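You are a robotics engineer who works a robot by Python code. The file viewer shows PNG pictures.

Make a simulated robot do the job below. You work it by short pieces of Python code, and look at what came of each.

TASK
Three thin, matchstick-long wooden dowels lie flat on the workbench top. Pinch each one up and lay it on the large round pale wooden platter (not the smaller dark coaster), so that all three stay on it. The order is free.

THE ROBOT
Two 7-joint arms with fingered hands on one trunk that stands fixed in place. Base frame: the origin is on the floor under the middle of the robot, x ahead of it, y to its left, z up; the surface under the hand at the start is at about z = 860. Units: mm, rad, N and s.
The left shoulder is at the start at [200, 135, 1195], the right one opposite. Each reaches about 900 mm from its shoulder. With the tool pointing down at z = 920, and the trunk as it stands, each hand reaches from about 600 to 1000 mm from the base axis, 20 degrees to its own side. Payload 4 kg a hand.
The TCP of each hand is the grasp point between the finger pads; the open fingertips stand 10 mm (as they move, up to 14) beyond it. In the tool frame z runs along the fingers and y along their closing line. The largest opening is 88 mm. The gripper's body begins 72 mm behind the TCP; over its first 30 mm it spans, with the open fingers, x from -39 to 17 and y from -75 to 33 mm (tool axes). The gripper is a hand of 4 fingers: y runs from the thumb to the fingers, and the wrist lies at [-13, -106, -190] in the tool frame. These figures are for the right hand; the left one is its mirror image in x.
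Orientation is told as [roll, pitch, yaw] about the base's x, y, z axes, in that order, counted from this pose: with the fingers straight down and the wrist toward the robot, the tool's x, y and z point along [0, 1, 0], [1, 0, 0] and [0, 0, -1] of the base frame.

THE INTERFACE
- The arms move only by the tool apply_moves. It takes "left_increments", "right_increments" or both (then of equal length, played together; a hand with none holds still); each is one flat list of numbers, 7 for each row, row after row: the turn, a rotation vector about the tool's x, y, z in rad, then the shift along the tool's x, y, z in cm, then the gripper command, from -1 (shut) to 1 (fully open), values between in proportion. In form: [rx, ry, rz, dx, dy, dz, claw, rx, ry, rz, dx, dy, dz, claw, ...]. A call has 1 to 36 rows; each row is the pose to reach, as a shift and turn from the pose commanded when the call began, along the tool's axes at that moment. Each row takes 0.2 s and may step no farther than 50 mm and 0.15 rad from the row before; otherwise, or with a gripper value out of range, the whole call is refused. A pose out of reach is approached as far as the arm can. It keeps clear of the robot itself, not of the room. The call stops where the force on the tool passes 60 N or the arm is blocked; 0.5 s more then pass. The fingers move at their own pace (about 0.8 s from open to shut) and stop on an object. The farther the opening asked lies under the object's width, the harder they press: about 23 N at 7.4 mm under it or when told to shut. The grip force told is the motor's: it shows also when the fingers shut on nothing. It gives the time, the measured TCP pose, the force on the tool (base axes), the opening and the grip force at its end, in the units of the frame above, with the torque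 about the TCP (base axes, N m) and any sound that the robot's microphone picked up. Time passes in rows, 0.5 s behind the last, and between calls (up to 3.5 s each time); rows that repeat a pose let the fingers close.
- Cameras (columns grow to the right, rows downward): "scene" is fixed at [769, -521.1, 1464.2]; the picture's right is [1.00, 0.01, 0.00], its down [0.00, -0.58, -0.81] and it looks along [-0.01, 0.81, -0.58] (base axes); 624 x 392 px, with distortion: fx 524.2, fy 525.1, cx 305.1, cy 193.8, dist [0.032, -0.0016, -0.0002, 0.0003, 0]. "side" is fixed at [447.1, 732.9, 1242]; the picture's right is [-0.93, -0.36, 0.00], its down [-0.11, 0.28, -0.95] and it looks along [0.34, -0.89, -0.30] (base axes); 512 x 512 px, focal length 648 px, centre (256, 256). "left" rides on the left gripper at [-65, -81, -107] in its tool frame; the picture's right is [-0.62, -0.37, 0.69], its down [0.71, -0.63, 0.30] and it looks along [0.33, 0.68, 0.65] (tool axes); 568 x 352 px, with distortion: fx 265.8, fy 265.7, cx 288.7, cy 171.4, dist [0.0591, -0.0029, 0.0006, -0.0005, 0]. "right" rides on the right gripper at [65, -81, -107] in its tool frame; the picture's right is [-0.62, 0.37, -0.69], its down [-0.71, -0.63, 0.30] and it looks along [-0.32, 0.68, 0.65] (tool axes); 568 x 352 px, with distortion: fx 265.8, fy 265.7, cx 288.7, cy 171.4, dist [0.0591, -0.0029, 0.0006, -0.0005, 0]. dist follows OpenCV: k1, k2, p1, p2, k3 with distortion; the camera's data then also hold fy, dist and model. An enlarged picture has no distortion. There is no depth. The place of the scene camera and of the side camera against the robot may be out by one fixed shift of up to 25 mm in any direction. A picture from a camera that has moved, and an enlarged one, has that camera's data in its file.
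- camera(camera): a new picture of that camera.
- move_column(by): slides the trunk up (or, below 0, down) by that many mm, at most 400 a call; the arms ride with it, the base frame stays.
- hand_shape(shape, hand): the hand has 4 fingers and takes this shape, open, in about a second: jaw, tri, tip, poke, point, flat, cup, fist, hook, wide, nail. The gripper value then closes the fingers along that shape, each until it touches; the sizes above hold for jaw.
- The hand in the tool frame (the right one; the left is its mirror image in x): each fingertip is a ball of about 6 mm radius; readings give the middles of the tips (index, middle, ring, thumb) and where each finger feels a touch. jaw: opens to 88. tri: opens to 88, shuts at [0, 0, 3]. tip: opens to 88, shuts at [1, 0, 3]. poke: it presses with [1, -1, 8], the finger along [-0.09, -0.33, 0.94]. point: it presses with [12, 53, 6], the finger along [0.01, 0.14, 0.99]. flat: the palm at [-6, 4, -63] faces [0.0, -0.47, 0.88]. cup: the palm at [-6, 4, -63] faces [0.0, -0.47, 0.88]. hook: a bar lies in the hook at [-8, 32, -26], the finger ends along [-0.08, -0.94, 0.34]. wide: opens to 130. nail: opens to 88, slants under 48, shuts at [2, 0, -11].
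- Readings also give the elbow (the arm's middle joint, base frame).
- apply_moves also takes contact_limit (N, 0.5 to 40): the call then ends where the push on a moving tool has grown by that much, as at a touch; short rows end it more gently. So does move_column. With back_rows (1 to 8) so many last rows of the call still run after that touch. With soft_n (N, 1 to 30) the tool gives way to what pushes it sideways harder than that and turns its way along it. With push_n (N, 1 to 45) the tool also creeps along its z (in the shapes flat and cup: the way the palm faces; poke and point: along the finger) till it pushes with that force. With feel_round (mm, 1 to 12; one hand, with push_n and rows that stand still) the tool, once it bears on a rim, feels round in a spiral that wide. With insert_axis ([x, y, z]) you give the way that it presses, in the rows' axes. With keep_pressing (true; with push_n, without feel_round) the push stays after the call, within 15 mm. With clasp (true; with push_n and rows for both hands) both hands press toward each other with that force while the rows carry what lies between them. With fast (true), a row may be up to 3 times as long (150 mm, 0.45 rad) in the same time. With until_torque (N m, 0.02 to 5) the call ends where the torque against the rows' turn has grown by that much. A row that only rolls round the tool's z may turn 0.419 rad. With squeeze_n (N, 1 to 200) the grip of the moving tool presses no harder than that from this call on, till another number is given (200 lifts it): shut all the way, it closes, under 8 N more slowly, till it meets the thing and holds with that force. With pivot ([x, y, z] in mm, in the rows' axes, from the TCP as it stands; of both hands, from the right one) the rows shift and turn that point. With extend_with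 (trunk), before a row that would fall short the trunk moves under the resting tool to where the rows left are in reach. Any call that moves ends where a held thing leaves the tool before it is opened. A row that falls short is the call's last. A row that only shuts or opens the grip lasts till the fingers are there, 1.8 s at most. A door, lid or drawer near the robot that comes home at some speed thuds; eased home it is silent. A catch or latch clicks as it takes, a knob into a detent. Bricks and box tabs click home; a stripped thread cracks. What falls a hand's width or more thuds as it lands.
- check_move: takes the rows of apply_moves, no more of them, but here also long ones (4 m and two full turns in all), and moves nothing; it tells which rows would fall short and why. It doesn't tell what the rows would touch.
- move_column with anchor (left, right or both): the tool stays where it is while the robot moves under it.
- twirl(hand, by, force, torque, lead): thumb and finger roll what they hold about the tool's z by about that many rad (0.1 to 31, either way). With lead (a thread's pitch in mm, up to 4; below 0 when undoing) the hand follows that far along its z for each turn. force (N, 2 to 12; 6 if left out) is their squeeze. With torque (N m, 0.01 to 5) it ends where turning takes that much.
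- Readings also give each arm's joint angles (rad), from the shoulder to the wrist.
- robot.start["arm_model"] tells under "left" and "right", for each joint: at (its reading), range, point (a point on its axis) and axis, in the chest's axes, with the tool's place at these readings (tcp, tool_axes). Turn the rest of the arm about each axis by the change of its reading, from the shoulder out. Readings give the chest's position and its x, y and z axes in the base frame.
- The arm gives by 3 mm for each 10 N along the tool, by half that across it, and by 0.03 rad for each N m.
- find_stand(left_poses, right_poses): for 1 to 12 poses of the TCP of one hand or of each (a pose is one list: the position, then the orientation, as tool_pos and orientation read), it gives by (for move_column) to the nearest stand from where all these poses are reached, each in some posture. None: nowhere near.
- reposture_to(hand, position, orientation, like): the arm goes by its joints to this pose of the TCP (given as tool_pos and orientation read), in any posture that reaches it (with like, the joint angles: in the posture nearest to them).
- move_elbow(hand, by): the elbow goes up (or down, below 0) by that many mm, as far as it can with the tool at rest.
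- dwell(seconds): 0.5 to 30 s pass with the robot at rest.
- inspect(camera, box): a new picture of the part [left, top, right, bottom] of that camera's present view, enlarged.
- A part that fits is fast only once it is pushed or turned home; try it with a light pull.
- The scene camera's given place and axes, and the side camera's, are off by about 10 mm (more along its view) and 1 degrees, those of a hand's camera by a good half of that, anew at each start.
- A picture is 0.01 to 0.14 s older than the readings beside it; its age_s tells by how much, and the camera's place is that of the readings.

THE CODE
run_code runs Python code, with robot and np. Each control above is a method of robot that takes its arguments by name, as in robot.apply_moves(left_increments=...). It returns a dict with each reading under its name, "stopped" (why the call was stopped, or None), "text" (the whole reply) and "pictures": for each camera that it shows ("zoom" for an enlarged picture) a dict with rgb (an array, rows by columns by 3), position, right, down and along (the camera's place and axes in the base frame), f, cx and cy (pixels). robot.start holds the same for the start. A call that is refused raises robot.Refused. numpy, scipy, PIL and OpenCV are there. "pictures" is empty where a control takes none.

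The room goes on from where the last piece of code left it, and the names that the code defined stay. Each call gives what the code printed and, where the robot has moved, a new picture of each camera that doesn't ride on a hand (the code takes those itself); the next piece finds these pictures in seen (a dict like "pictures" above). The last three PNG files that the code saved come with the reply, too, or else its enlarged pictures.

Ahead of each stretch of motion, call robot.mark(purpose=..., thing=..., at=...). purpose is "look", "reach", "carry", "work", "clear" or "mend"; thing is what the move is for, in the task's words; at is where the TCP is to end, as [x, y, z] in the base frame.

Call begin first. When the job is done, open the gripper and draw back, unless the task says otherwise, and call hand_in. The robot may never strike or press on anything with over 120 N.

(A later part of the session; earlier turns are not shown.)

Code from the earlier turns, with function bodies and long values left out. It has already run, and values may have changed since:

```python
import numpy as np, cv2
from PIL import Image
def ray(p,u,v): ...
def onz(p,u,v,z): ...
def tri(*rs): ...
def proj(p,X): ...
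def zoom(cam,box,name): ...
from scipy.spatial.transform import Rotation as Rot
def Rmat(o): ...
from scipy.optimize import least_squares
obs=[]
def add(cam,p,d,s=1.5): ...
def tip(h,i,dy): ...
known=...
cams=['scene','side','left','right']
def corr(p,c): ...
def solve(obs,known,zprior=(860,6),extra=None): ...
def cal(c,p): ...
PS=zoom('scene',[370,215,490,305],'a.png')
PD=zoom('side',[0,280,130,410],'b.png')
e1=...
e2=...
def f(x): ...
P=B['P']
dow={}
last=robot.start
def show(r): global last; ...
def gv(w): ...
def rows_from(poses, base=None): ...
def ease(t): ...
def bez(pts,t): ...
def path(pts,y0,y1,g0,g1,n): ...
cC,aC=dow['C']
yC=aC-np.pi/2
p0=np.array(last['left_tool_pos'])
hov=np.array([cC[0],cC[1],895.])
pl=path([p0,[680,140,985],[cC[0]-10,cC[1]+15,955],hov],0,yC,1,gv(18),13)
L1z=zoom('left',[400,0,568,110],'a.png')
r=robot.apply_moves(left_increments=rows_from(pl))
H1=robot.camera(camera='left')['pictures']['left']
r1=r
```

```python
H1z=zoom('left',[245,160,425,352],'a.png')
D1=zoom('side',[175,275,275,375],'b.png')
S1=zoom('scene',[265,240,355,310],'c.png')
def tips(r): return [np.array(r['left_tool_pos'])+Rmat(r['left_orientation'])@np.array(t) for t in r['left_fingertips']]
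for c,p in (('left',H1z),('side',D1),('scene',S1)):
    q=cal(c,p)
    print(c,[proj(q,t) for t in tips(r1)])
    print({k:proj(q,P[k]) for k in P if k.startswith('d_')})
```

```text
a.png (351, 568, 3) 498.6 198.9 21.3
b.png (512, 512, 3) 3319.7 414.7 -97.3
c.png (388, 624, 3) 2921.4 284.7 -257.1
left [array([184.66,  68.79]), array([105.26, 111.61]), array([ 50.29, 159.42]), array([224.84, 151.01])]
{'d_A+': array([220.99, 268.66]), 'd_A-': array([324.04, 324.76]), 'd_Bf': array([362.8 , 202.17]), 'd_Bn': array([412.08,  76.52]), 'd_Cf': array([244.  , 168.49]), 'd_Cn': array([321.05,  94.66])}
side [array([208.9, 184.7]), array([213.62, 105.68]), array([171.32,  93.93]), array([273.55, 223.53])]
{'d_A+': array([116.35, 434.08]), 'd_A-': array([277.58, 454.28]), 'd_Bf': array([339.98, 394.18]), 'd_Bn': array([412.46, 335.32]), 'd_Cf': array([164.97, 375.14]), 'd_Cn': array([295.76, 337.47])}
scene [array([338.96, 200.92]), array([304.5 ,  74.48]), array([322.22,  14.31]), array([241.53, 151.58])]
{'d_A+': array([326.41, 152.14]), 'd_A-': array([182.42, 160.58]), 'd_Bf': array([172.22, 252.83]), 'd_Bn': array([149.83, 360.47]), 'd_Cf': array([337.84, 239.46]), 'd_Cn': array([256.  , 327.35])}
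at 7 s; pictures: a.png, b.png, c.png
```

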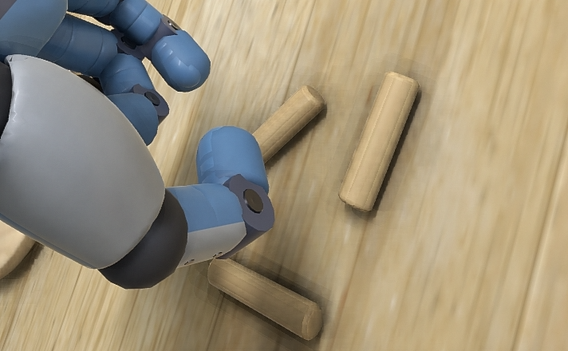

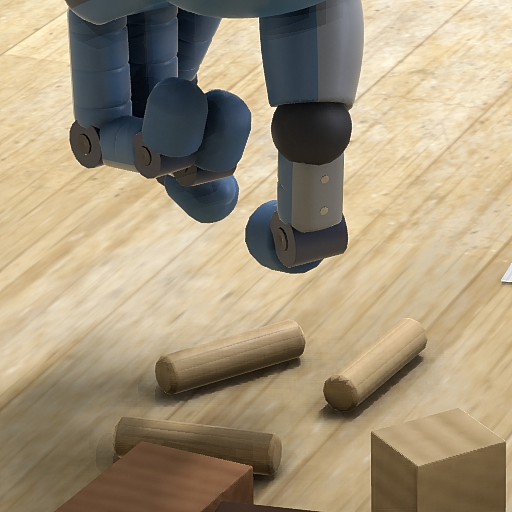

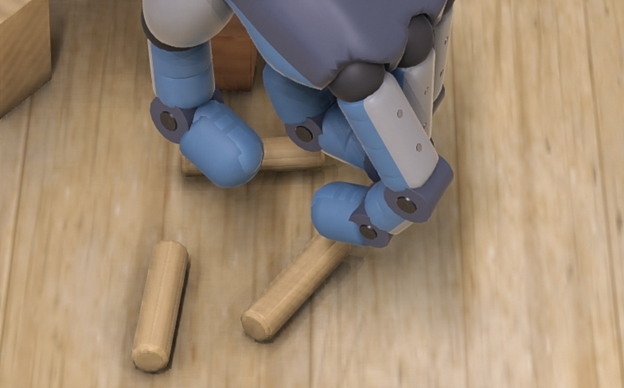

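```python
add('left',H1z,{'d_Bf':(356,203),'d_Bn':(403,79),'d_Cn':(315,96),'d_A-':(315,322),'d_A+':(212,270)},2.5)
add('left',L1z,{'DBfl':(47,42),'g_DBnl':(143,50)},2)
T=tips(r1)
known+=[('left',H1z,T[0],187,68,4),('left',H1z,T[3],225,152,5),('scene',S1,T[0],337,207,5),('scene',S1,T[3],237,160,6),('side',D1,T[0],210,194,6),('side',D1,T[3],277,234,8)]
B=solve(obs,known);P=B['P']
print(B['cost'],B['sh'],B['zt'],B['rad'])
for c in cams: print(c,B['C'][c][:3],np.degrees(B['C'][c][3:]))
print(B['res'][2*len(obs)-14:2*len(obs)+24])
for k,a,b in (('A','d_A-','d_A+'),('B','d_Bn','d_Bf'),('C','d_Cn','d_Cf')):
    c=(P[a]+P[b])/2;d=P[b]-P[a];ang=np.arctan2(d[1],d[0]);dow[k]=(c,ang);print(k,c,np.degrees(ang),np.linalg.norm(d),B['sd'][a])
for k in P:
    if 'RB' in k or 'PB' in k: print(k,P[k])
def totool(X,r): return Rmat(r['left_orientation']).T@(X-np.array(r['left_tool_pos']))
h=cal('left',H1z);s_=cal('scene',S1);d_=cal('side',D1)
for n,rs in {'thumbIP(-x face)':[ray(h,253,201),ray(s_,168,121)],'indexDIP':[ray(h,174,25),ray(s_,368,232)]}.items():
    X,e=tri(*rs);print(n,totool(X,r1),e)
# points on the plane x_tool=const
def onplane(p,u,v,xt,r):
    o,d=ray(p,u,v);ot=totool(o,r);dt=Rmat(r['left_orientation']).T@d
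    return ot+dt*(xt-ot[0])/dt[0]
print('idx PIP',onplane(s_,406,204,-9,r1),'idx DIP',onplane(s_,368,232,-8,r1),'th IP',onplane(s_,168,121,-9,r1), onplane(h,253,201,-9,r1))
print('thumb outer',onplane(h,272,225,-9,r1),onplane(h,268,192,-9,r1),onplane(h,245,243,-9,r1),onplane(h,185,270,-9,r1))
```

```text
18.74127661001902 [ -9.55   8.77 -15.48] 860.4106923197536 4.3453008214016196
scene [-0.95 -0.24  9.73] [-0.55  0.15 -1.1 ]
side [1.41 1.51 1.74] [ 0.43 -0.48 -0.06]
left [-3.49 -0.66 -2.21] [-0.02 -0.51 -0.1 ]
right [1.18 1.61 0.02] [-0.03  0.05  0.03]
[-0.31 -0.09  0.2  -0.18 -0.09 -0.08  0.12  0.46  1.   -0.46 -0.27 -0.57
  0.09 -0.37 -0.48 -0.21  0.23  0.26 -0.6   0.02  0.46  0.43  0.19  0.25
 -0.39  0.14 -0.32  0.56 -0.02 -0.04 -0.13  0.1   0.31 -0.4   0.48 -0.26
  0.06 -0.37]
A [750.98  89.69 864.75] 7.090903776051999 40.745329871306694 [0.82 0.86 0.9 ]
B [727.3   32.79 864.77] 84.35730633825757 38.40595642046708 [0.84 0.85 0.9 ]
C [763.44  41.92 864.74] 56.2603200289756 38.93475639754288 [0.9  0.88 0.9 ]
PBf [675.25 136.64 895.08]
PBl [661.48 118.46 895.06]
PBn [676.93 106.87 895.09]
PBr [690.88 124.67 895.09]
RBfl [723.35 161.41 880.34]
RBfr [752.2  159.74 880.55]
RBnl [720.5  123.33 880.61]
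RBnr [749.41 121.12 880.18]
g_PBf [675.49 136.43 860.39]
g_PBl [661.53 118.89 860.31]
g_PBn [676.78 107.28 860.41]
g_PBr [690.48 125.92 860.52]
g_RBfl [723.26 162.57 860.41]
g_RBfr [751.4  161.41 860.41]
g_RBnl [720.25 123.6  860.34]
g_RBnr [749.27 121.29 860.41]
thumbIP(-x face) [ -7.33 -34.79 -17.56] [np.float64(0.08723050253981275), np.float64(0.08723050253984084)]
indexDIP [ -8.11  28.36 -14.6 ] [np.float64(0.05645063924281168), np.float64(0.05645063924294972)]
idx PIP [ -9.    39.52 -31.88] idx DIP [ -8.    28.33 -14.56] th IP [ -9.   -33.61 -19.42] [ -9.   -36.19 -20.41]
thumb outer [ -9.   -41.85 -17.84] [ -9.   -33.16 -12.73] [ -9.   -46.23 -29.84] [ -9.   -51.28 -48.43]
at 7 s; pictures: none, as the robot has not moved
```

```python
def tcp_for(c,yaw,z,along=0):
    Rm=Rmat([0,0,yaw]);p=np.array(c,float)+Rm@np.array([2+along,0.4,0]);p[2]=z;return p
cC,aC=dow['C'];yC=aC-np.pi/2
g18=gv(18)
pl=[(tcp_for(cC,yC,z,1),[0,0,yC],g18) for z in (884,872,865,863)]
r=robot.apply_moves(left_increments=rows_from(pl));show(r);print(pl[-1])
H2z=zoom('left',[225,140,405,300],'a.png')
D2=zoom('side',[175,290,275,390],'b.png')
S2=zoom('scene',[265,250,355,320],'c.png')
```

```text
t 7.7 stopped None
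   left_tool_pos [764.8, 43.9, 866.0]
   left_orientation [0.001, 0.001, -0.587]
   left_wrist_force [-0.1, 1.3, -0.4]
   left_moment [0.04, -0.03, 0.01]
   left_gripper_width 18.8
   left_finger_force 0.1
   left_shape nail
   left_fingertips [[-2.2, 15.0, -10.7], [6.3, -2.0, -39.3], [20.9, -6.5, -46.9], [-2.0, -15.8, -10.8]]
   left_joint angles [0.269, 0.852, 0.433, 1.791, -1.747, -0.052, 1.112]
   left_elbow [487.2, 198.3, 1296.6]
   chest position [200.7, 0.5, 1085.3]
(array([765.44,  44.19, 863.  ]), [0, 0, np.float64(-0.5888685040635608)], -0.5909090909090908)
a.png (351, 568, 3) 589.9 226.6 69.5
b.png (512, 512, 3) 3319.7 414.7 -174.1
c.png (388, 624, 3) 2918.1 284.8 -312.0
at 8 s; pictures: scene, side, a.png, b.png, c.png
```

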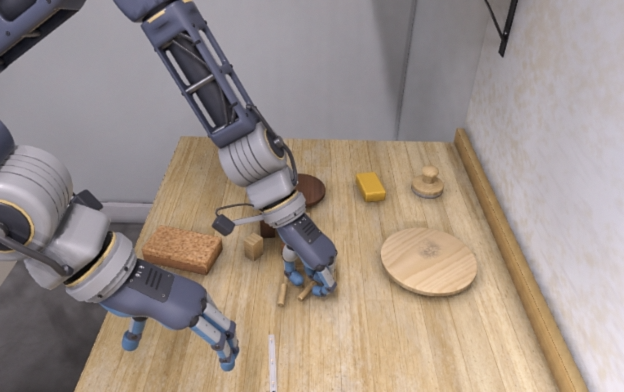

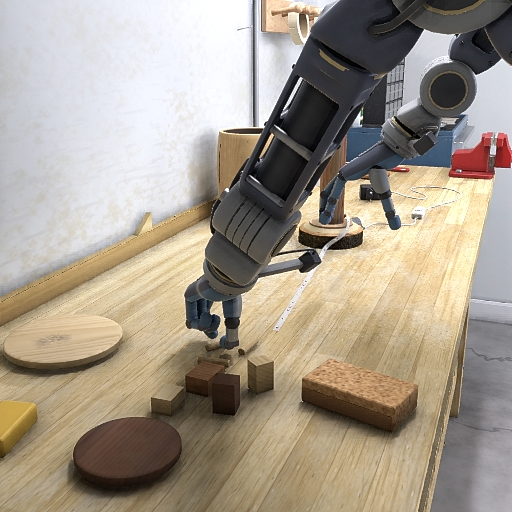

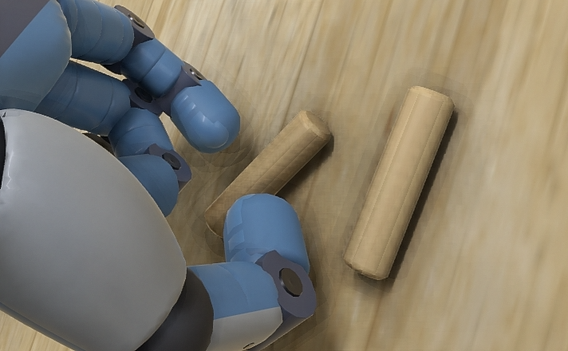

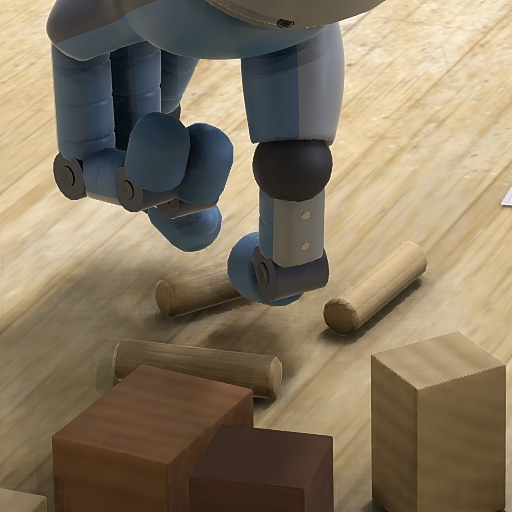

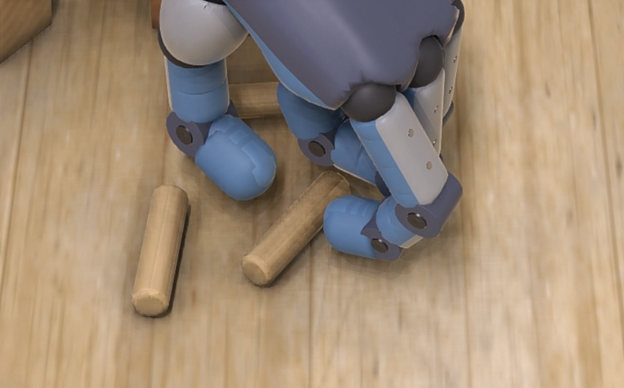

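```python
r2=r
h=cal('left',H2z);s_=cal('scene',S2)
for n,a,b in (('Cn',(316,126),(257,272)),('Cf',(216,224),(338,182)),('Bn',(433,98),(151,302)),('Bf',(367,265),(173,196))):
    X,e=tri(ray(h,*a),ray(s_,*b));print(n,X,totool(X,r2),e,totool(onz(h,*a,864.7),r2))
r=robot.apply_moves(left_increments=[0,0,0,0,0,0,g18]*6,push_n=3);show(r);print(r['text'][:300])
H3z=zoom('left',[225,140,405,300],'a.png')
D3=zoom('side',[175,290,275,390],'b.png')
```

```text
Cn [753.03  25.34 865.08] [-21.97   0.48   0.89] [np.float64(0.17804359147663934), np.float64(0.17804359147668294)] [-21.64   0.86   1.28]
Cf [774.12  56.96 866.45] [16.04  0.53 -0.43] [np.float64(0.14255120297540466), np.float64(0.14255120297561233)] [17.14  1.74  1.32]
Bn [725.63  13.59 865.51] [-46.93 -15.82   0.46] [np.float64(0.062493612429343766), np.float64(0.06249361242933065)] [-46.74 -15.31   1.27]
Bf [729.34  50.42 866.14] [-14.21 -33.13  -0.12] [np.float64(0.37742575601351175), np.float64(0.37742575601352024)] [-13.95 -32.7    1.32]
t 9.3 stopped None
   left_tool_pos [765.4, 44.6, 858.9]
   left_orientation [0.002, 0.0, -0.589]
   left_wrist_force [-0.7, -0.4, 0.3]
   left_mean force [-0.01, 0.0, 0.02]
   left_moment [0.01, 0.0, 0.0]
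   left_gripper_width 18.8
   left_finger_force 0.0
   left_shape nail
   left_fingertips [[-2.2, 15.0, -10.7], [6.3, -2.0, -39.3], [20.9, -6.5, -46.9], [-2.0, -15.8, -10.8]]
   left_joint angles [0.34, 0.897, 0.534, 1.789, -1.754, 0.017, 1.063]
   left_elbow [490.0, 220.2, 1287.3]
   chest position [200.7, 0.5, 1085.3]
time_s: 9.3
left_tool_pos: [765.4, 44.6, 858.9]
left_orientation: [0.002, 0.0, -0.589]
left_wrist_force: [-0.7, -0.4, 0.3]
left_mean force: [-0.01, 0.0, 0.02]
left_moment: [0.01, 0.0, 0.0]
left_gripper_width: 18.8
left_finger_force: 0.0
left_shape: nail
left_fingertips: [[-2.2, 15.0, -10.7], [6.3, -
a.png (351, 568, 3) 589.9 226.6 69.5
b.png (512, 512, 3) 3319.7 414.7 -174.1
at 9 s; pictures: scene, side, a.png, b.png
```

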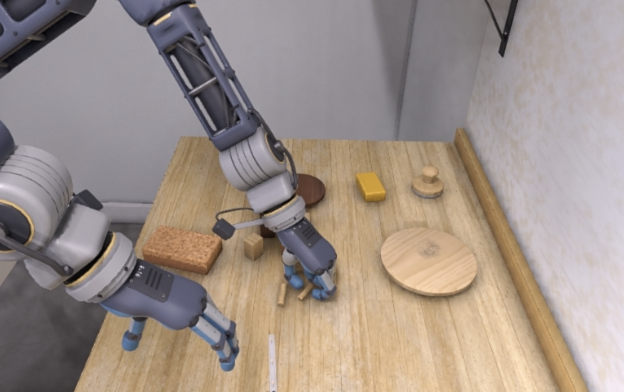

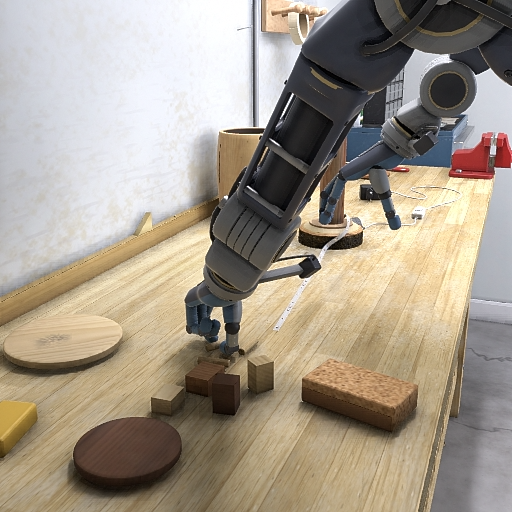

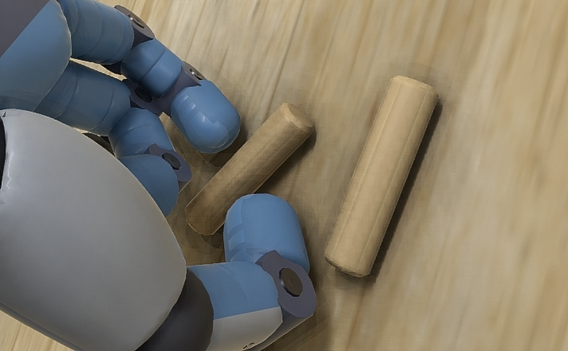

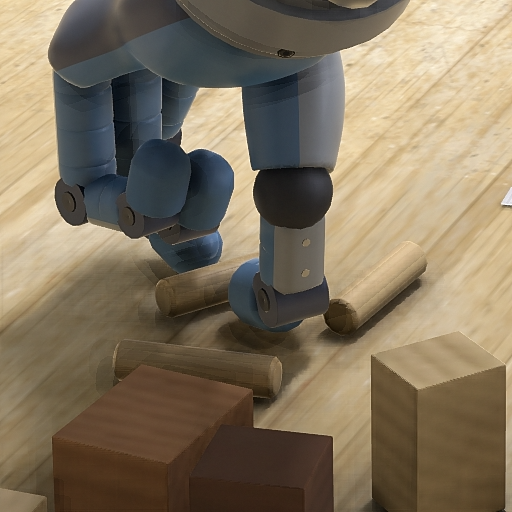

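```python
def brief(r):
    global last; last=r
    print('t',r['time_s'],r['stopped'],r['left_tool_pos'],r['left_orientation'],'F',r['left_wrist_force'],r.get('left_mean force'),'w',r['left_gripper_width'],r['left_finger_force'],r['left_fingertips'][0],r['left_fingertips'][3],{k:v for k,v in r.items() if 'touch' in k or 'sound' in k or 'feel' in k})
r=robot.apply_moves(left_increments=[0,0,0,0,0,0,g18]*6,push_n=3);brief(r)
if max(r['left_wrist_force'][2],r['left_mean force'][2])>1.5:
    r=robot.apply_moves(left_increments=[0,0,0,0,0,0,-1]*4,push_n=3,squeeze_n=5);brief(r);print(r['text'])
H3z=zoom('left',[225,140,405,300],'a.png')
D3=zoom('side',[175,290,275,390],'b.png')
S3=zoom('scene',[265,250,355,320],'c.png')
```

```text
t 10.7 None [766.2, 44.0, 855.2] [-0.001, -0.003, -0.587] F [0.3, -0.6, 3.1] [0.18, 0.06, 1.77] w 18.2 0.3 [-2.2, 15.0, -10.7] [-2.1, -15.4, -12.1] {'left_touch': [[-4.7, 11.2, -3.6], None, None, None]}
t 12.5 None [764.7, 43.1, 854.8] [-0.001, -0.001, -0.587] F [0.9, -1.1, 2.5] [0.3, -0.3, 2.18] w 7.7 4.8 [-2.8, 7.9, -10.6] [-2.0, -10.7, -11.8] {'left_touch': [[-3.7, 5.8, -9.0], None, None, [-1.8, -6.9, -10.9]]}
time_s: 12.5
left_tool_pos: [764.7, 43.1, 854.8]
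left_orientation: [-0.001, -0.001, -0.587]
left_wrist_force: [0.9, -1.1, 2.5]
left_mean force: [0.3, -0.3, 2.18]
left_moment: [0.02, -0.01, 0.01]
left_gripper_width: 7.7
left_finger_force: 4.8
left_shape: nail
left_fingertips: [[-2.8, 7.9, -10.6], [6.6, -3.0, -47.1], [21.1, -4.8, -53.0], [-2.0, -10.7, -11.8]]
left_touch: [[-3.7, 5.8, -9.0], -, -, [-1.8, -6.9, -10.9]]
left_joint angles: [0.382, 0.929, 0.597, 1.791, -1.792, 0.065, 1.065]
left_elbow: [490.4, 229.4, 1275.3]
right_tool_pos: [633.0, -159.1, 993.7]
right_orientation: [0.0, 0.001, -0.001]
right_wrist_force: [-0.3, -0.2, -0.7]
right_mean force: [-0.33, -0.14, 0.34]
right_moment: [-0.01, 0.01, 0.0]
right_gripper_width: 87.7
right_finger_force: 0.2
right_shape: jaw
right_fingertips: [[4.2, 48.6, 2.1], [-9.4, 50.8, 2.5], [-23.5, 49.9, 0.6], [0.0, -50.5, 0.2]]
right_joint angles: [0.323, 0.234, 0.234, 2.32, -0.288, -0.049, 0.18]
right_elbow: [315.8, -165.6, 1426.9]
left joints allow a turn about the tool's z of: [0.0, 0.0]
trunk travel left (down, up): [-540.0, 230.0]
chest position: [200.6, 0.5, 1085.3]
chest axes: [[1.0, 0.0, -0.0015], [0.0, 1.0, 0.0], [0.0015, 0.0, 1.0]]
a.png (351, 568, 3) 589.9 226.6 69.5
b.png (512, 512, 3) 3319.7 414.7 -174.1
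c.png (388, 624, 3) 2918.1 284.8 -312.0
at 13 s; pictures: scene, side, a.png, b.png, c.png
```

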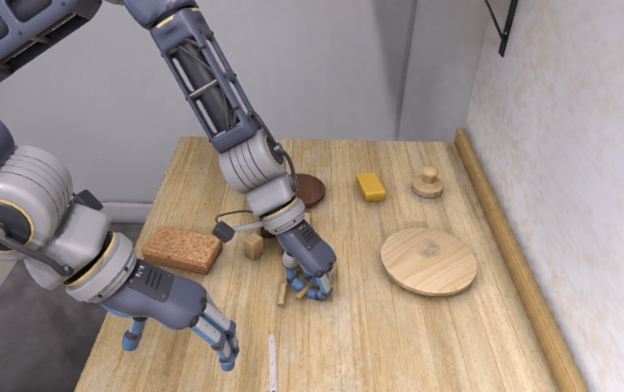

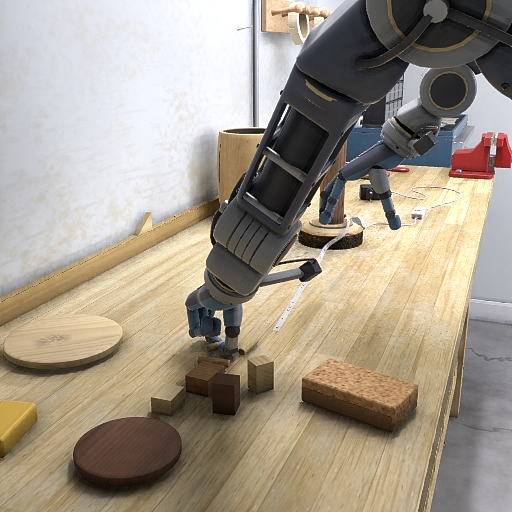

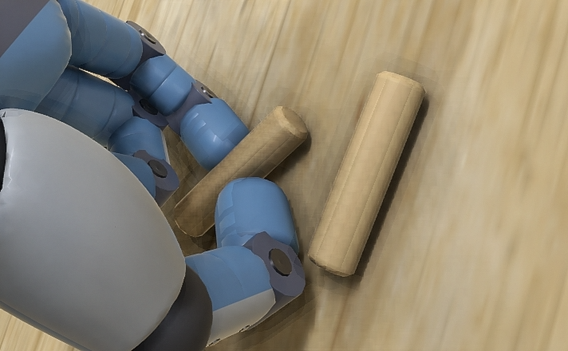

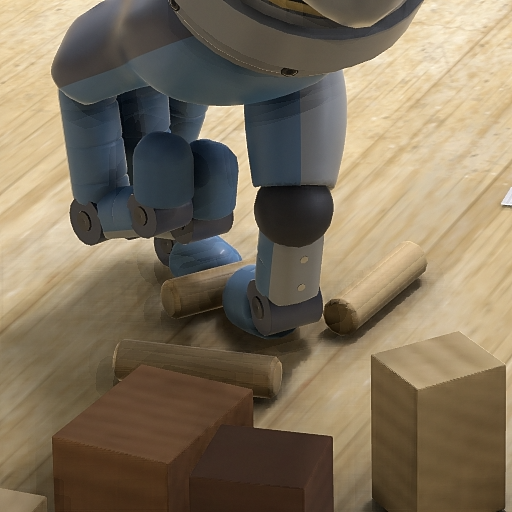

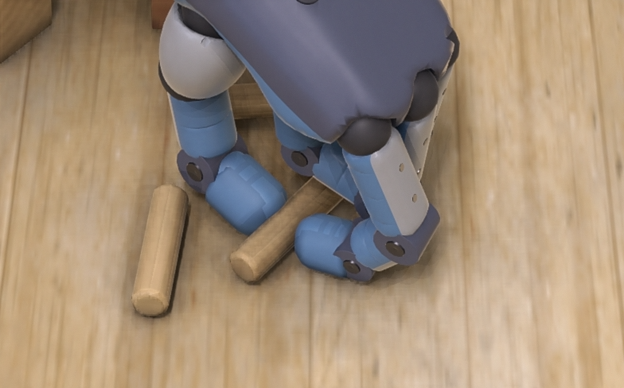

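```python
ps=cal('scene',PS);pd=cal('side',PD)
def f(x):
    return [np.linalg.norm(onz(p,u,v,x[2])[:2]-x[:2])-x[3] for p,e in((ps,e1),(pd,e2)) for u,v in e]
s=least_squares(f,[950,110,875,75]);print(s.x);PL=s.x
p0=np.array(last['left_tool_pos']);y0=last['left_orientation'][2]
for tgt in ([950,83],[955,83],[960,83],[965,83],[955,137],[962,137]):
  for yw in (0,-0.12):
    up=[(p0+[0,0,8*i],[0,0,y0],-1) for i in (1,2,3)]
    e=np.array(tgt+[880.])
    pl=up+path([p0+[0,0,24],p0+[0,0,65],e+[-10,0,45],e],y0,yw,-1,-1,12)+[(e-[0,0,12],[0,0,yw],-1)]
    print(tgt,yw,robot.check_move(left_increments=rows_from(pl))['text'][:260].split('left fingertips')[0])
```

```text
[954.3  110.38 873.88  75.09]
[950, 83] 0 every row is in reach

[950, 83] -0.12 every row is in reach

[955, 83] 0 every row is in reach

[955, 83] -0.12 every row is in reach

[960, 83] 0 every row is in reach

[960, 83] -0.12 every row is in reach

[965, 83] 0 every row is in reach

[965, 83] -0.12 every row is in reach

[955, 137] 0 every row is in reach

[955, 137] -0.12 every row is in reach

[962, 137] 0 every row is in reach

[962, 137] -0.12 every row is in reach
at 13 s; pictures: scene, side
```

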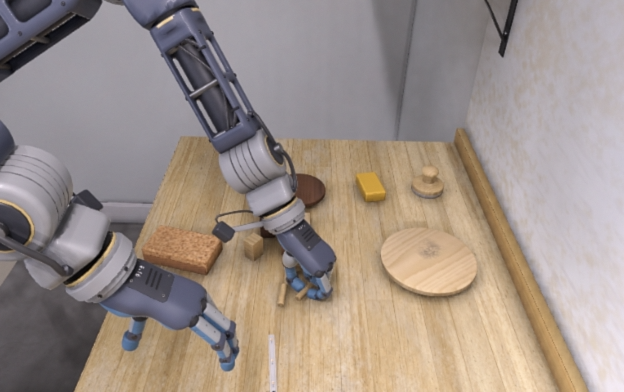

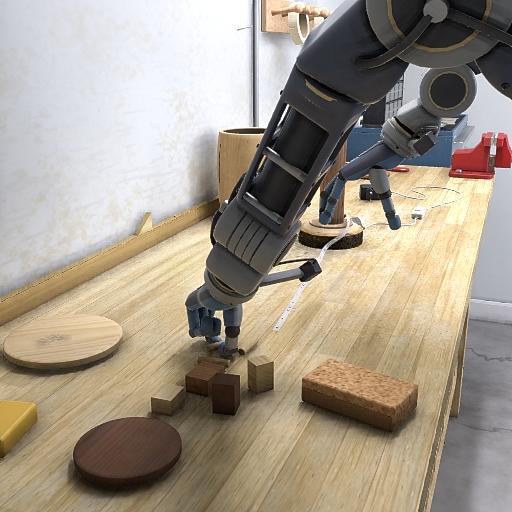

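```python
def carry(tgt,yw,n=12):
    p0=np.array(last['left_tool_pos']);y0=last['left_orientation'][2]
    up=[(p0+[0,0,8*i],[0,0,y0],-1) for i in (1,2,3)]
    e=np.array(list(tgt)+[879.])
    return up+path([p0+[0,0,24],p0+[5,0,62],e+[-15,0,42],e],y0,yw,-1,-1,n)
robot.mark(purpose='carry',thing='first dowel to the platter',at=[960.,139.,869.])
pl=carry([960,139],0)
r=robot.apply_moves(left_increments=rows_from(pl),squeeze_n=5);brief(r);print(r['left_joint angles'],r['chest position'])
H4z=zoom('left',[225,140,405,300],'a.png')
D4=zoom('side',[0,270,130,400],'b.png')
S4=zoom('scene',[370,205,490,305],'c.png')
```

```text
t 16.0 None [960.9, 138.2, 878.1] [-0.005, -0.001, -0.004] F [-0.1, 0.7, 0.6] None w 5.5 4.9 [-3.5, 6.9, -10.9] [-2.0, -10.7, -11.8] {'left_touch': [[-3.6, 3.0, -10.2], None, None, [-3.1, -6.2, -11.1]]}
[-0.202, 1.283, -0.651, 0.82, -2.142, -0.595, 2.632] [202.4, -0.4, 1082.8]
a.png (351, 568, 3) 589.9 226.6 69.5
b.png (512, 512, 3) 2553.6 1008.2 -55.1
c.png (388, 624, 3) 2042.2 -172.8 -43.5
at 16 s; pictures: scene, side, a.png, b.png, c.png
```

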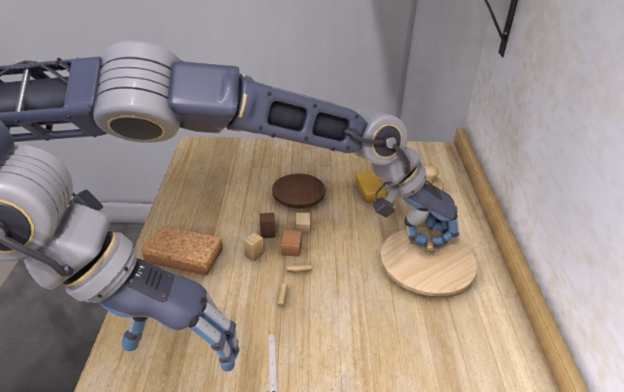

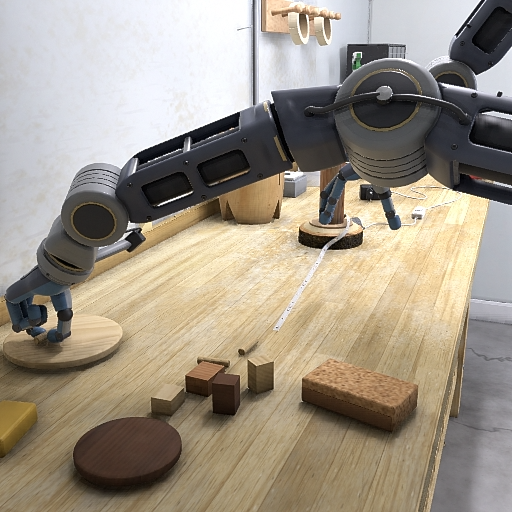

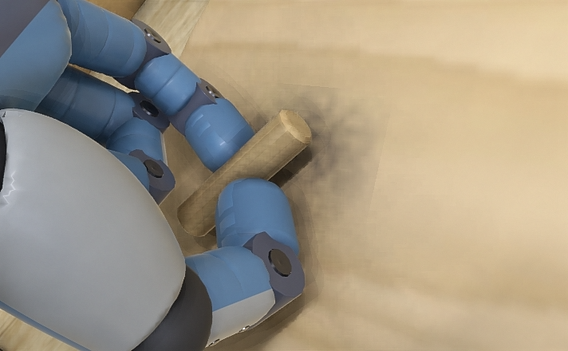

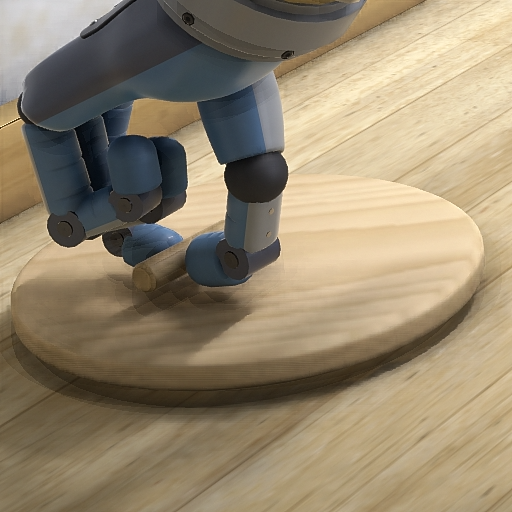

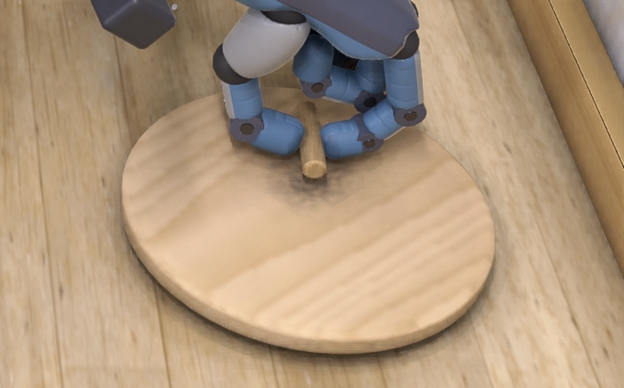

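```python
p0=np.array(last['left_tool_pos'])
pl=[(np.array([p0[0],p0[1],z]),[0,0,0],-1) for z in (874.5,872,870.5,869,868,867,866)]
r=robot.apply_moves(left_increments=rows_from(pl),contact_limit=2,squeeze_n=5);brief(r)
H4z=zoom('left',[225,140,405,300],'a.png')
D4=zoom('side',[0,300,90,390],'b.png')
S4=zoom('scene',[390,215,470,275],'c.png')
```

```text
t 17.4 stopped in row 4 (left hand): the force on the tool changed by as much as was asked; the commanded pose now lies on the row's line, as far along as the tool got [962.2, 138.9, 872.1] [0.005, -0.001, -0.005] F [-0.8, 0.3, 1.3] None w 5.8 4.8 [-3.6, 7.3, -11.4] [-2.0, -10.7, -11.8] {'left_touch': [[-4.2, 3.9, -9.9], None, None, [-2.1, -6.8, -10.7]]}
a.png (351, 568, 3) 589.9 226.6 69.5
b.png (512, 512, 3) 3688.5 1456.4 -250.3
c.png (388, 624, 3) 3406.4 -497.4 -137.5
at 17 s; pictures: scene, side, a.png, b.png, c.png
```

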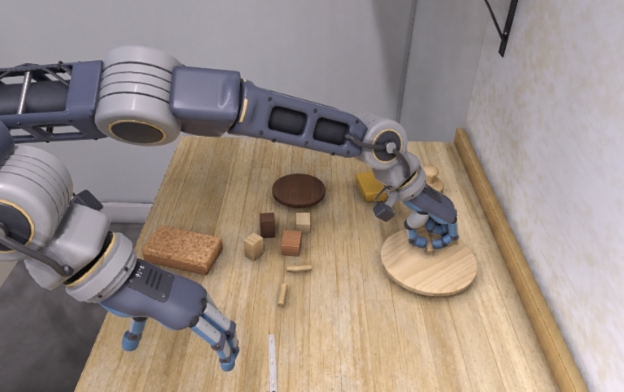

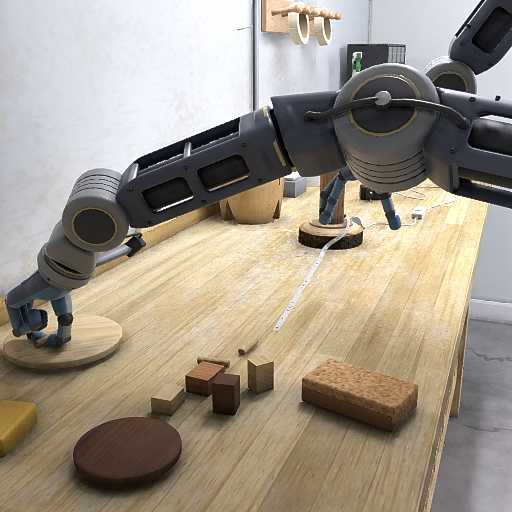

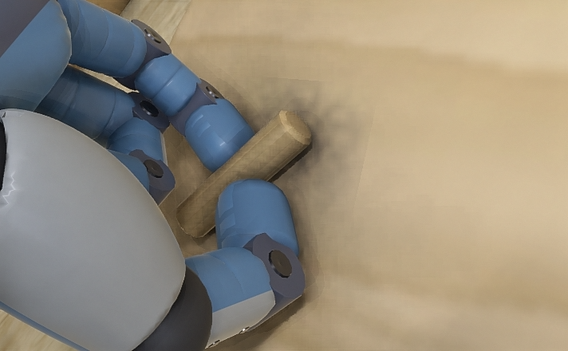

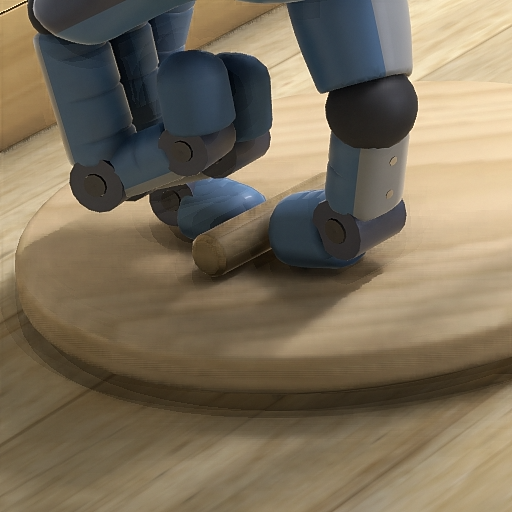

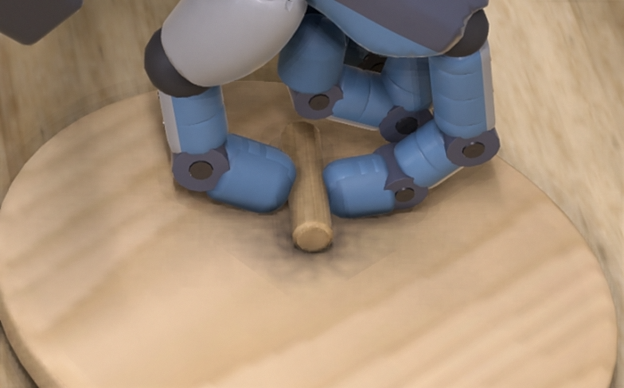

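```python
r5=last
Hp=zoom('left',[270,120,520,330],'a.png');h=cal('left',Hp)
Sp=zoom('scene',[380,215,480,300],'b.png');s_=cal('scene',Sp)
def ortho(p,z,xs,ys):
    X,Y=np.meshgrid(xs,ys);Q=np.stack([X,Y,np.full_like(X,z)],-1)-p['position']
    d=Q@p['along'];u=p['cx']+p['f']*(Q@p['right'])/d;v=p['cy']+p['f']*(Q@p['down'])/d
    return cv2.remap(cv2.cvtColor(p['rgb'],cv2.COLOR_RGB2GRAY).astype(np.float32),u.astype(np.float32),v.astype(np.float32),cv2.INTER_LINEAR)
xs=np.arange(925,995,.5);ys=np.arange(60,112,.5)
hp=lambda a: cv2.GaussianBlur(a,(0,0),1.5)-cv2.GaussianBlur(a,(0,0),8)
for z in np.arange(870,882,1.):
    a=hp(ortho(h,z,xs,ys));b=hp(ortho(cal('scene',PS),z,xs,ys));c=hp(ortho(cal('side',PD),z,xs,ys))
    print(z,[round(np.corrcoef(u.ravel(),v.ravel())[0,1],2) for u,v in((a,b),(a,c),(b,c))])
X,e=tri(ray(cal('left',H4z),296,125),ray(cal('scene',S4),313,237));print(X,e,totool(X,r5))
X,e=tri(ray(cal('left',H4z),192,222),ray(cal('side',D4),208,256));print(X,e,totool(X,r5))
r=robot.dwell(seconds=0.5);brief(r)
```

```text
a.png (351, 568, 3) 451.4 110.9 87.1
b.png (388, 624, 3) 2402.8 -258.6 -96.6
870.0 [np.float64(-0.05), np.float64(0.16), np.float64(0.04)]
871.0 [np.float64(-0.07), np.float64(-0.14), np.float64(0.23)]
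872.0 [np.float64(-0.1), np.float64(-0.36), np.float64(0.01)]
873.0 [np.float64(-0.1), np.float64(-0.23), np.float64(-0.16)]
874.0 [np.float64(-0.02), np.float64(0.07), np.float64(-0.33)]
875.0 [np.float64(0.11), np.float64(0.26), np.float64(0.28)]
876.0 [np.float64(0.23), np.float64(0.14), np.float64(0.84)]
877.0 [np.float64(0.26), np.float64(-0.09), np.float64(-0.31)]
878.0 [np.float64(0.2), np.float64(-0.12), np.float64(-0.27)]
879.0 [np.float64(0.06), np.float64(-0.05), np.float64(-0.02)]
880.0 [np.float64(-0.11), np.float64(0.04), np.float64(0.16)]
881.0 [np.float64(-0.26), np.float64(0.08), np.float64(0.11)]
[956.67 116.52 881.28] [np.float64(0.023073306434960774), np.float64(0.023073306435156336)] [-22.36  -5.41  -9.3 ]
[961.37 155.58 879.66] [np.float64(0.5636239311881903), np.float64(0.5636239311879551)] [16.71 -0.9  -7.47]
t 17.9 None [962.2, 138.9, 872.1] [0.005, -0.001, -0.005] F [-0.4, -0.8, 2.1] [-0.16, 0.21, 1.72] w 5.8 4.7 [-3.6, 7.3, -11.4] [-2.0, -10.7, -11.8] {'left_touch': [[-3.8, 3.6, -9.7], None, None, [-1.9, -6.7, -10.9]]}
at 18 s; pictures: scene, side, a.png, b.png
```

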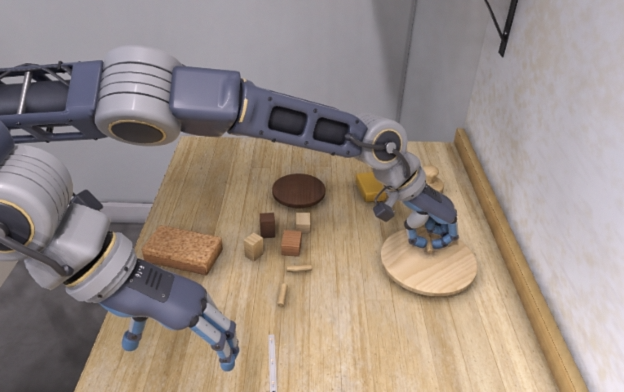

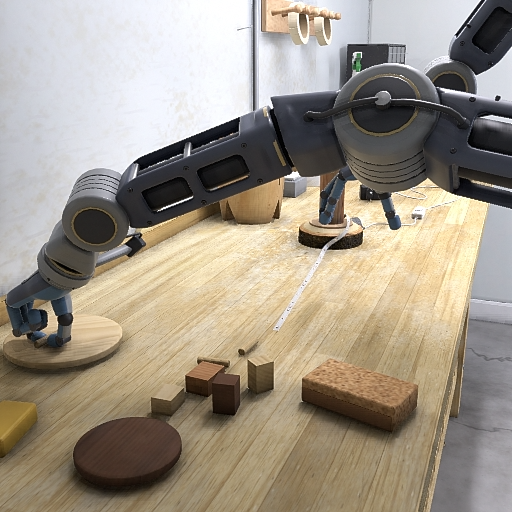

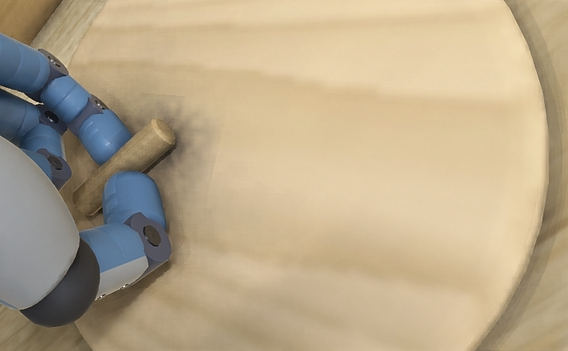

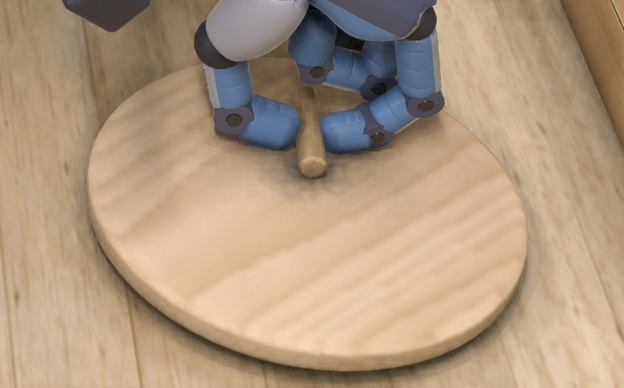

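```python
robot.mark(purpose='clear',thing='first dowel',at=[962.,139.,896.])
rows=[]
for w in (6,10,14,18,18): rows+=[0,0,0,0,0,0,gv(w)]
r=robot.apply_moves(left_increments=rows);brief(r)
H4z=zoom('left',[225,140,405,300],'a.png')
S4=zoom('scene',[390,215,470,275],'c.png')
```

```text
t 19.8 None [962.2, 138.6, 872.4] [0.005, -0.001, -0.005] F [-0.9, -0.6, 1.6] [-0.44, -0.22, 1.1] w 20.8 2.1 [-2.5, 16.9, -10.5] [-2.2, -16.0, -10.9] {'left_touch': [[-5.5, 13.5, -6.0], None, None, [-1.2, -13.7, -4.8]]}
a.png (351, 568, 3) 589.9 226.6 69.5
c.png (388, 624, 3) 3406.4 -497.4 -137.5
at 20 s; pictures: scene, side, a.png, c.png
```

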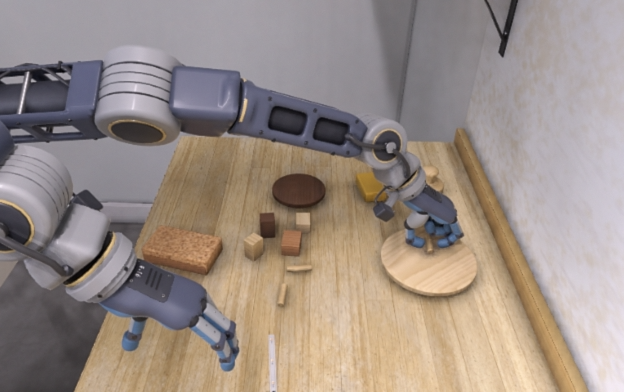

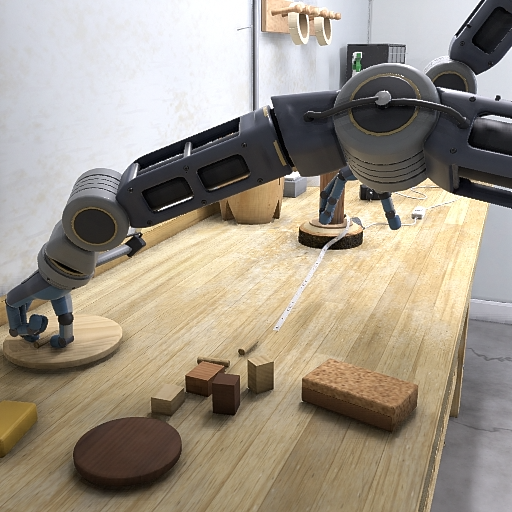

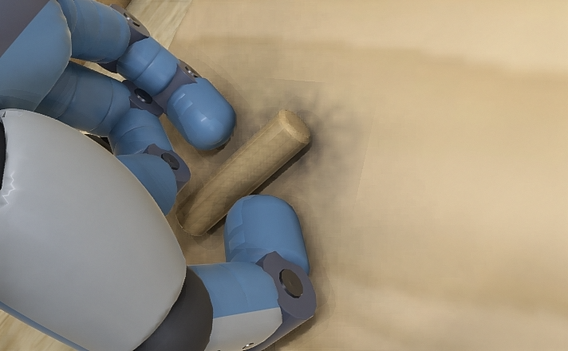

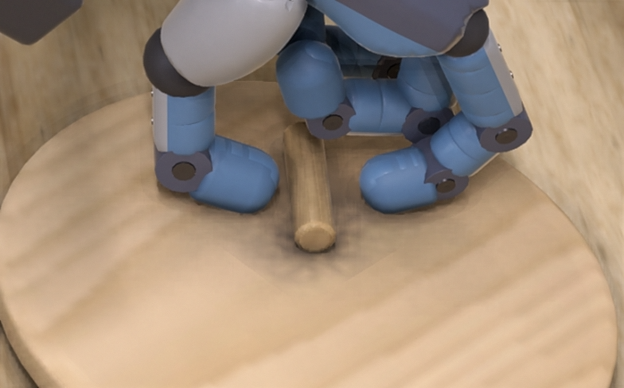

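```python
cB=np.array([727.4,32.4,864.7]);yB=np.radians(84.3-90)
p0=np.array(last['left_tool_pos']);y0=last['left_orientation'][2]
e=tcp_for(cB,yB,870)
robot.mark(purpose='reach',thing='second dowel',at=[float(e[0]),float(e[1]),855.])
pl=[(p0+[0,0,d],[0,0,y0],g18) for d in (6,16)]+path([p0+[0,0,16],p0+[-5,0,62],e+[15,0,62],e],y0,yB,g18,g18,13)
print(robot.check_move(left_increments=rows_from(pl))['text'])
r=robot.apply_moves(left_increments=rows_from(pl));brief(r);print(e,r['left_joint angles'],r['chest position'])
H6=zoom('left',[225,140,405,300],'a.png')
S6=zoom('scene',[245,250,335,320],'b.png')
S7=zoom('scene',[380,215,480,300],'c.png')
```

```text
every row is in reach
left fingertips at the last pose, as now bent (base frame): [[744.0, 30.0, 880.0], [725.0, 41.0, 910.0], [723.0, 55.0, 917.0], [711.0, 33.0, 881.0]]
t 23.3 None [727.6, 32.9, 870.4] [-0.001, 0.003, -0.096] F [0.6, -0.1, -0.1] None w 17.5 0.0 [-2.1, 15.6, -10.2] [-2.5, -14.5, -11.7] {}
[728.    34.35 870.  ] [0.18, 0.759, 0.463, 2.005, -2.257, 0.375, 2.155] [202.2, -0.4, 1083.0]
a.png (351, 568, 3) 589.9 226.6 69.5
b.png (388, 624, 3) 2918.1 396.1 -312.0
c.png (388, 624, 3) 2402.8 -258.6 -96.6
at 23 s; pictures: scene, side, a.png, b.png, c.png
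```

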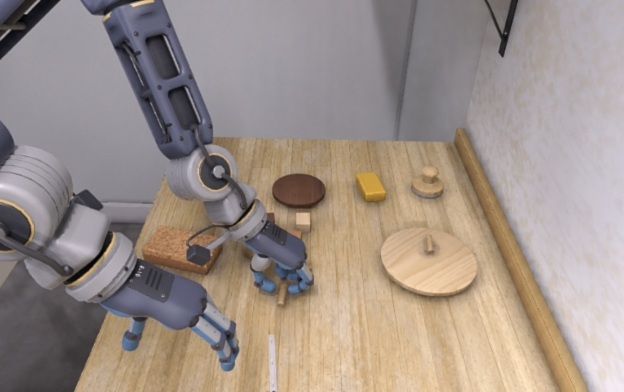

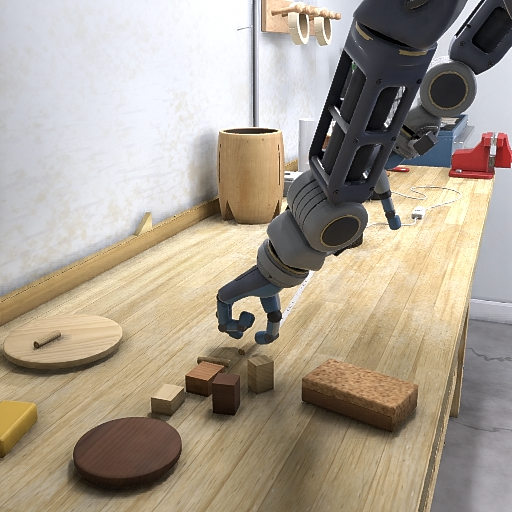

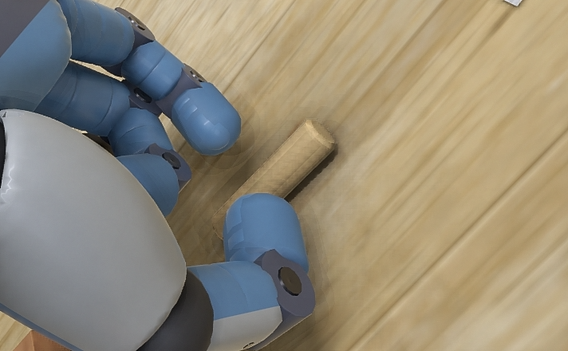

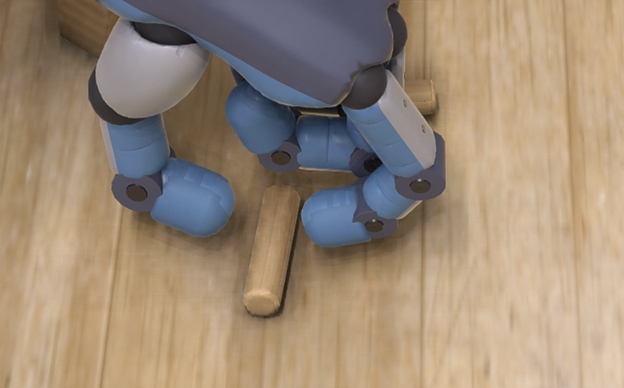

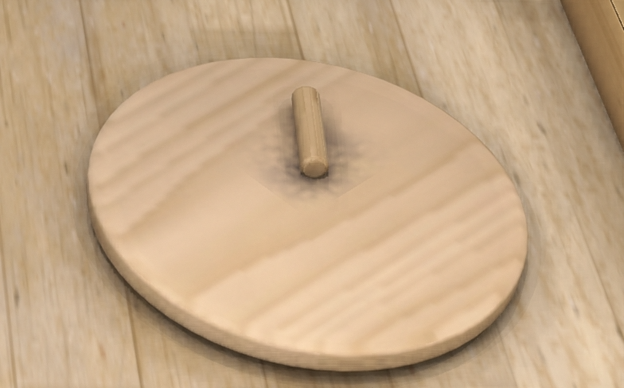

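```python
X,e_=tri(ray(cal('left',H6),321,135),ray(cal('scene',S6),262,302));print(X,e_,totool(X,last))
def pinch(c,yaw,g,along=0,zs=(864,859.5,857.5)):
    pl=[(tcp_for(c,yaw,z,along),[0,0,yaw],g) for z in zs]
    r=robot.apply_moves(left_increments=rows_from(pl));brief(r)
    for i in range(3):
        r=robot.apply_moves(left_increments=[0,0,0,0,0,0,g]*(5 if i==0 else 3),push_n=3);brief(r)
        if r['left_mean force'][2]>1.2 or (r['left_wrist_force'][2]>2 and r['left_tool_pos'][2]<857): break
    else: return r
    if r['left_tool_pos'][2]>858: print('too high');return r
    r=robot.apply_moves(left_increments=[0,0,0,0,0,0,-1]*4,push_n=3,squeeze_n=5);brief(r);return r
r=pinch(cB,yB,g18)
H7=zoom('left',[225,140,405,300],'a.png')
S8=zoom('scene',[245,250,335,320],'b.png')
```

```text
[725.34  15.28 863.41] [np.float64(0.1177179091083883), np.float64(0.11771790910848921)] [-17.75  -0.54   7.  ]
t 24.1 None [727.9, 35.1, 856.8] [-0.003, 0.003, -0.094] F [-0.1, -0.2, -0.7] None w 17.5 0.0 [-2.1, 15.6, -10.2] [-2.5, -14.5, -11.7] {}
t 25.5 None [728.4, 34.9, 856.1] [-0.003, 0.001, -0.096] F [0.0, 0.6, 2.1] [0.12, 0.03, 1.83] w 18.1 0.0 [-1.5, 14.0, -10.9] [-2.3, -14.3, -11.7] {'left_touch': [[-5.2, 11.9, -4.7], None, None, None]}
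t 26.8 None [728.3, 35.1, 855.6] [-0.003, 0.003, -0.096] F [0.0, -0.1, 0.8] [0.84, 0.3, 2.46] w 7.6 4.7 [-3.4, 7.5, -10.7] [-1.7, -11.0, -13.4] {'left_touch': [[-4.8, 6.2, -8.8], None, None, [-1.8, -5.7, -10.2]]}
a.png (351, 568, 3) 589.9 226.6 69.5
b.png (388, 624, 3) 2918.1 396.1 -312.0
at 27 s; pictures: scene, side, a.png, b.png
```

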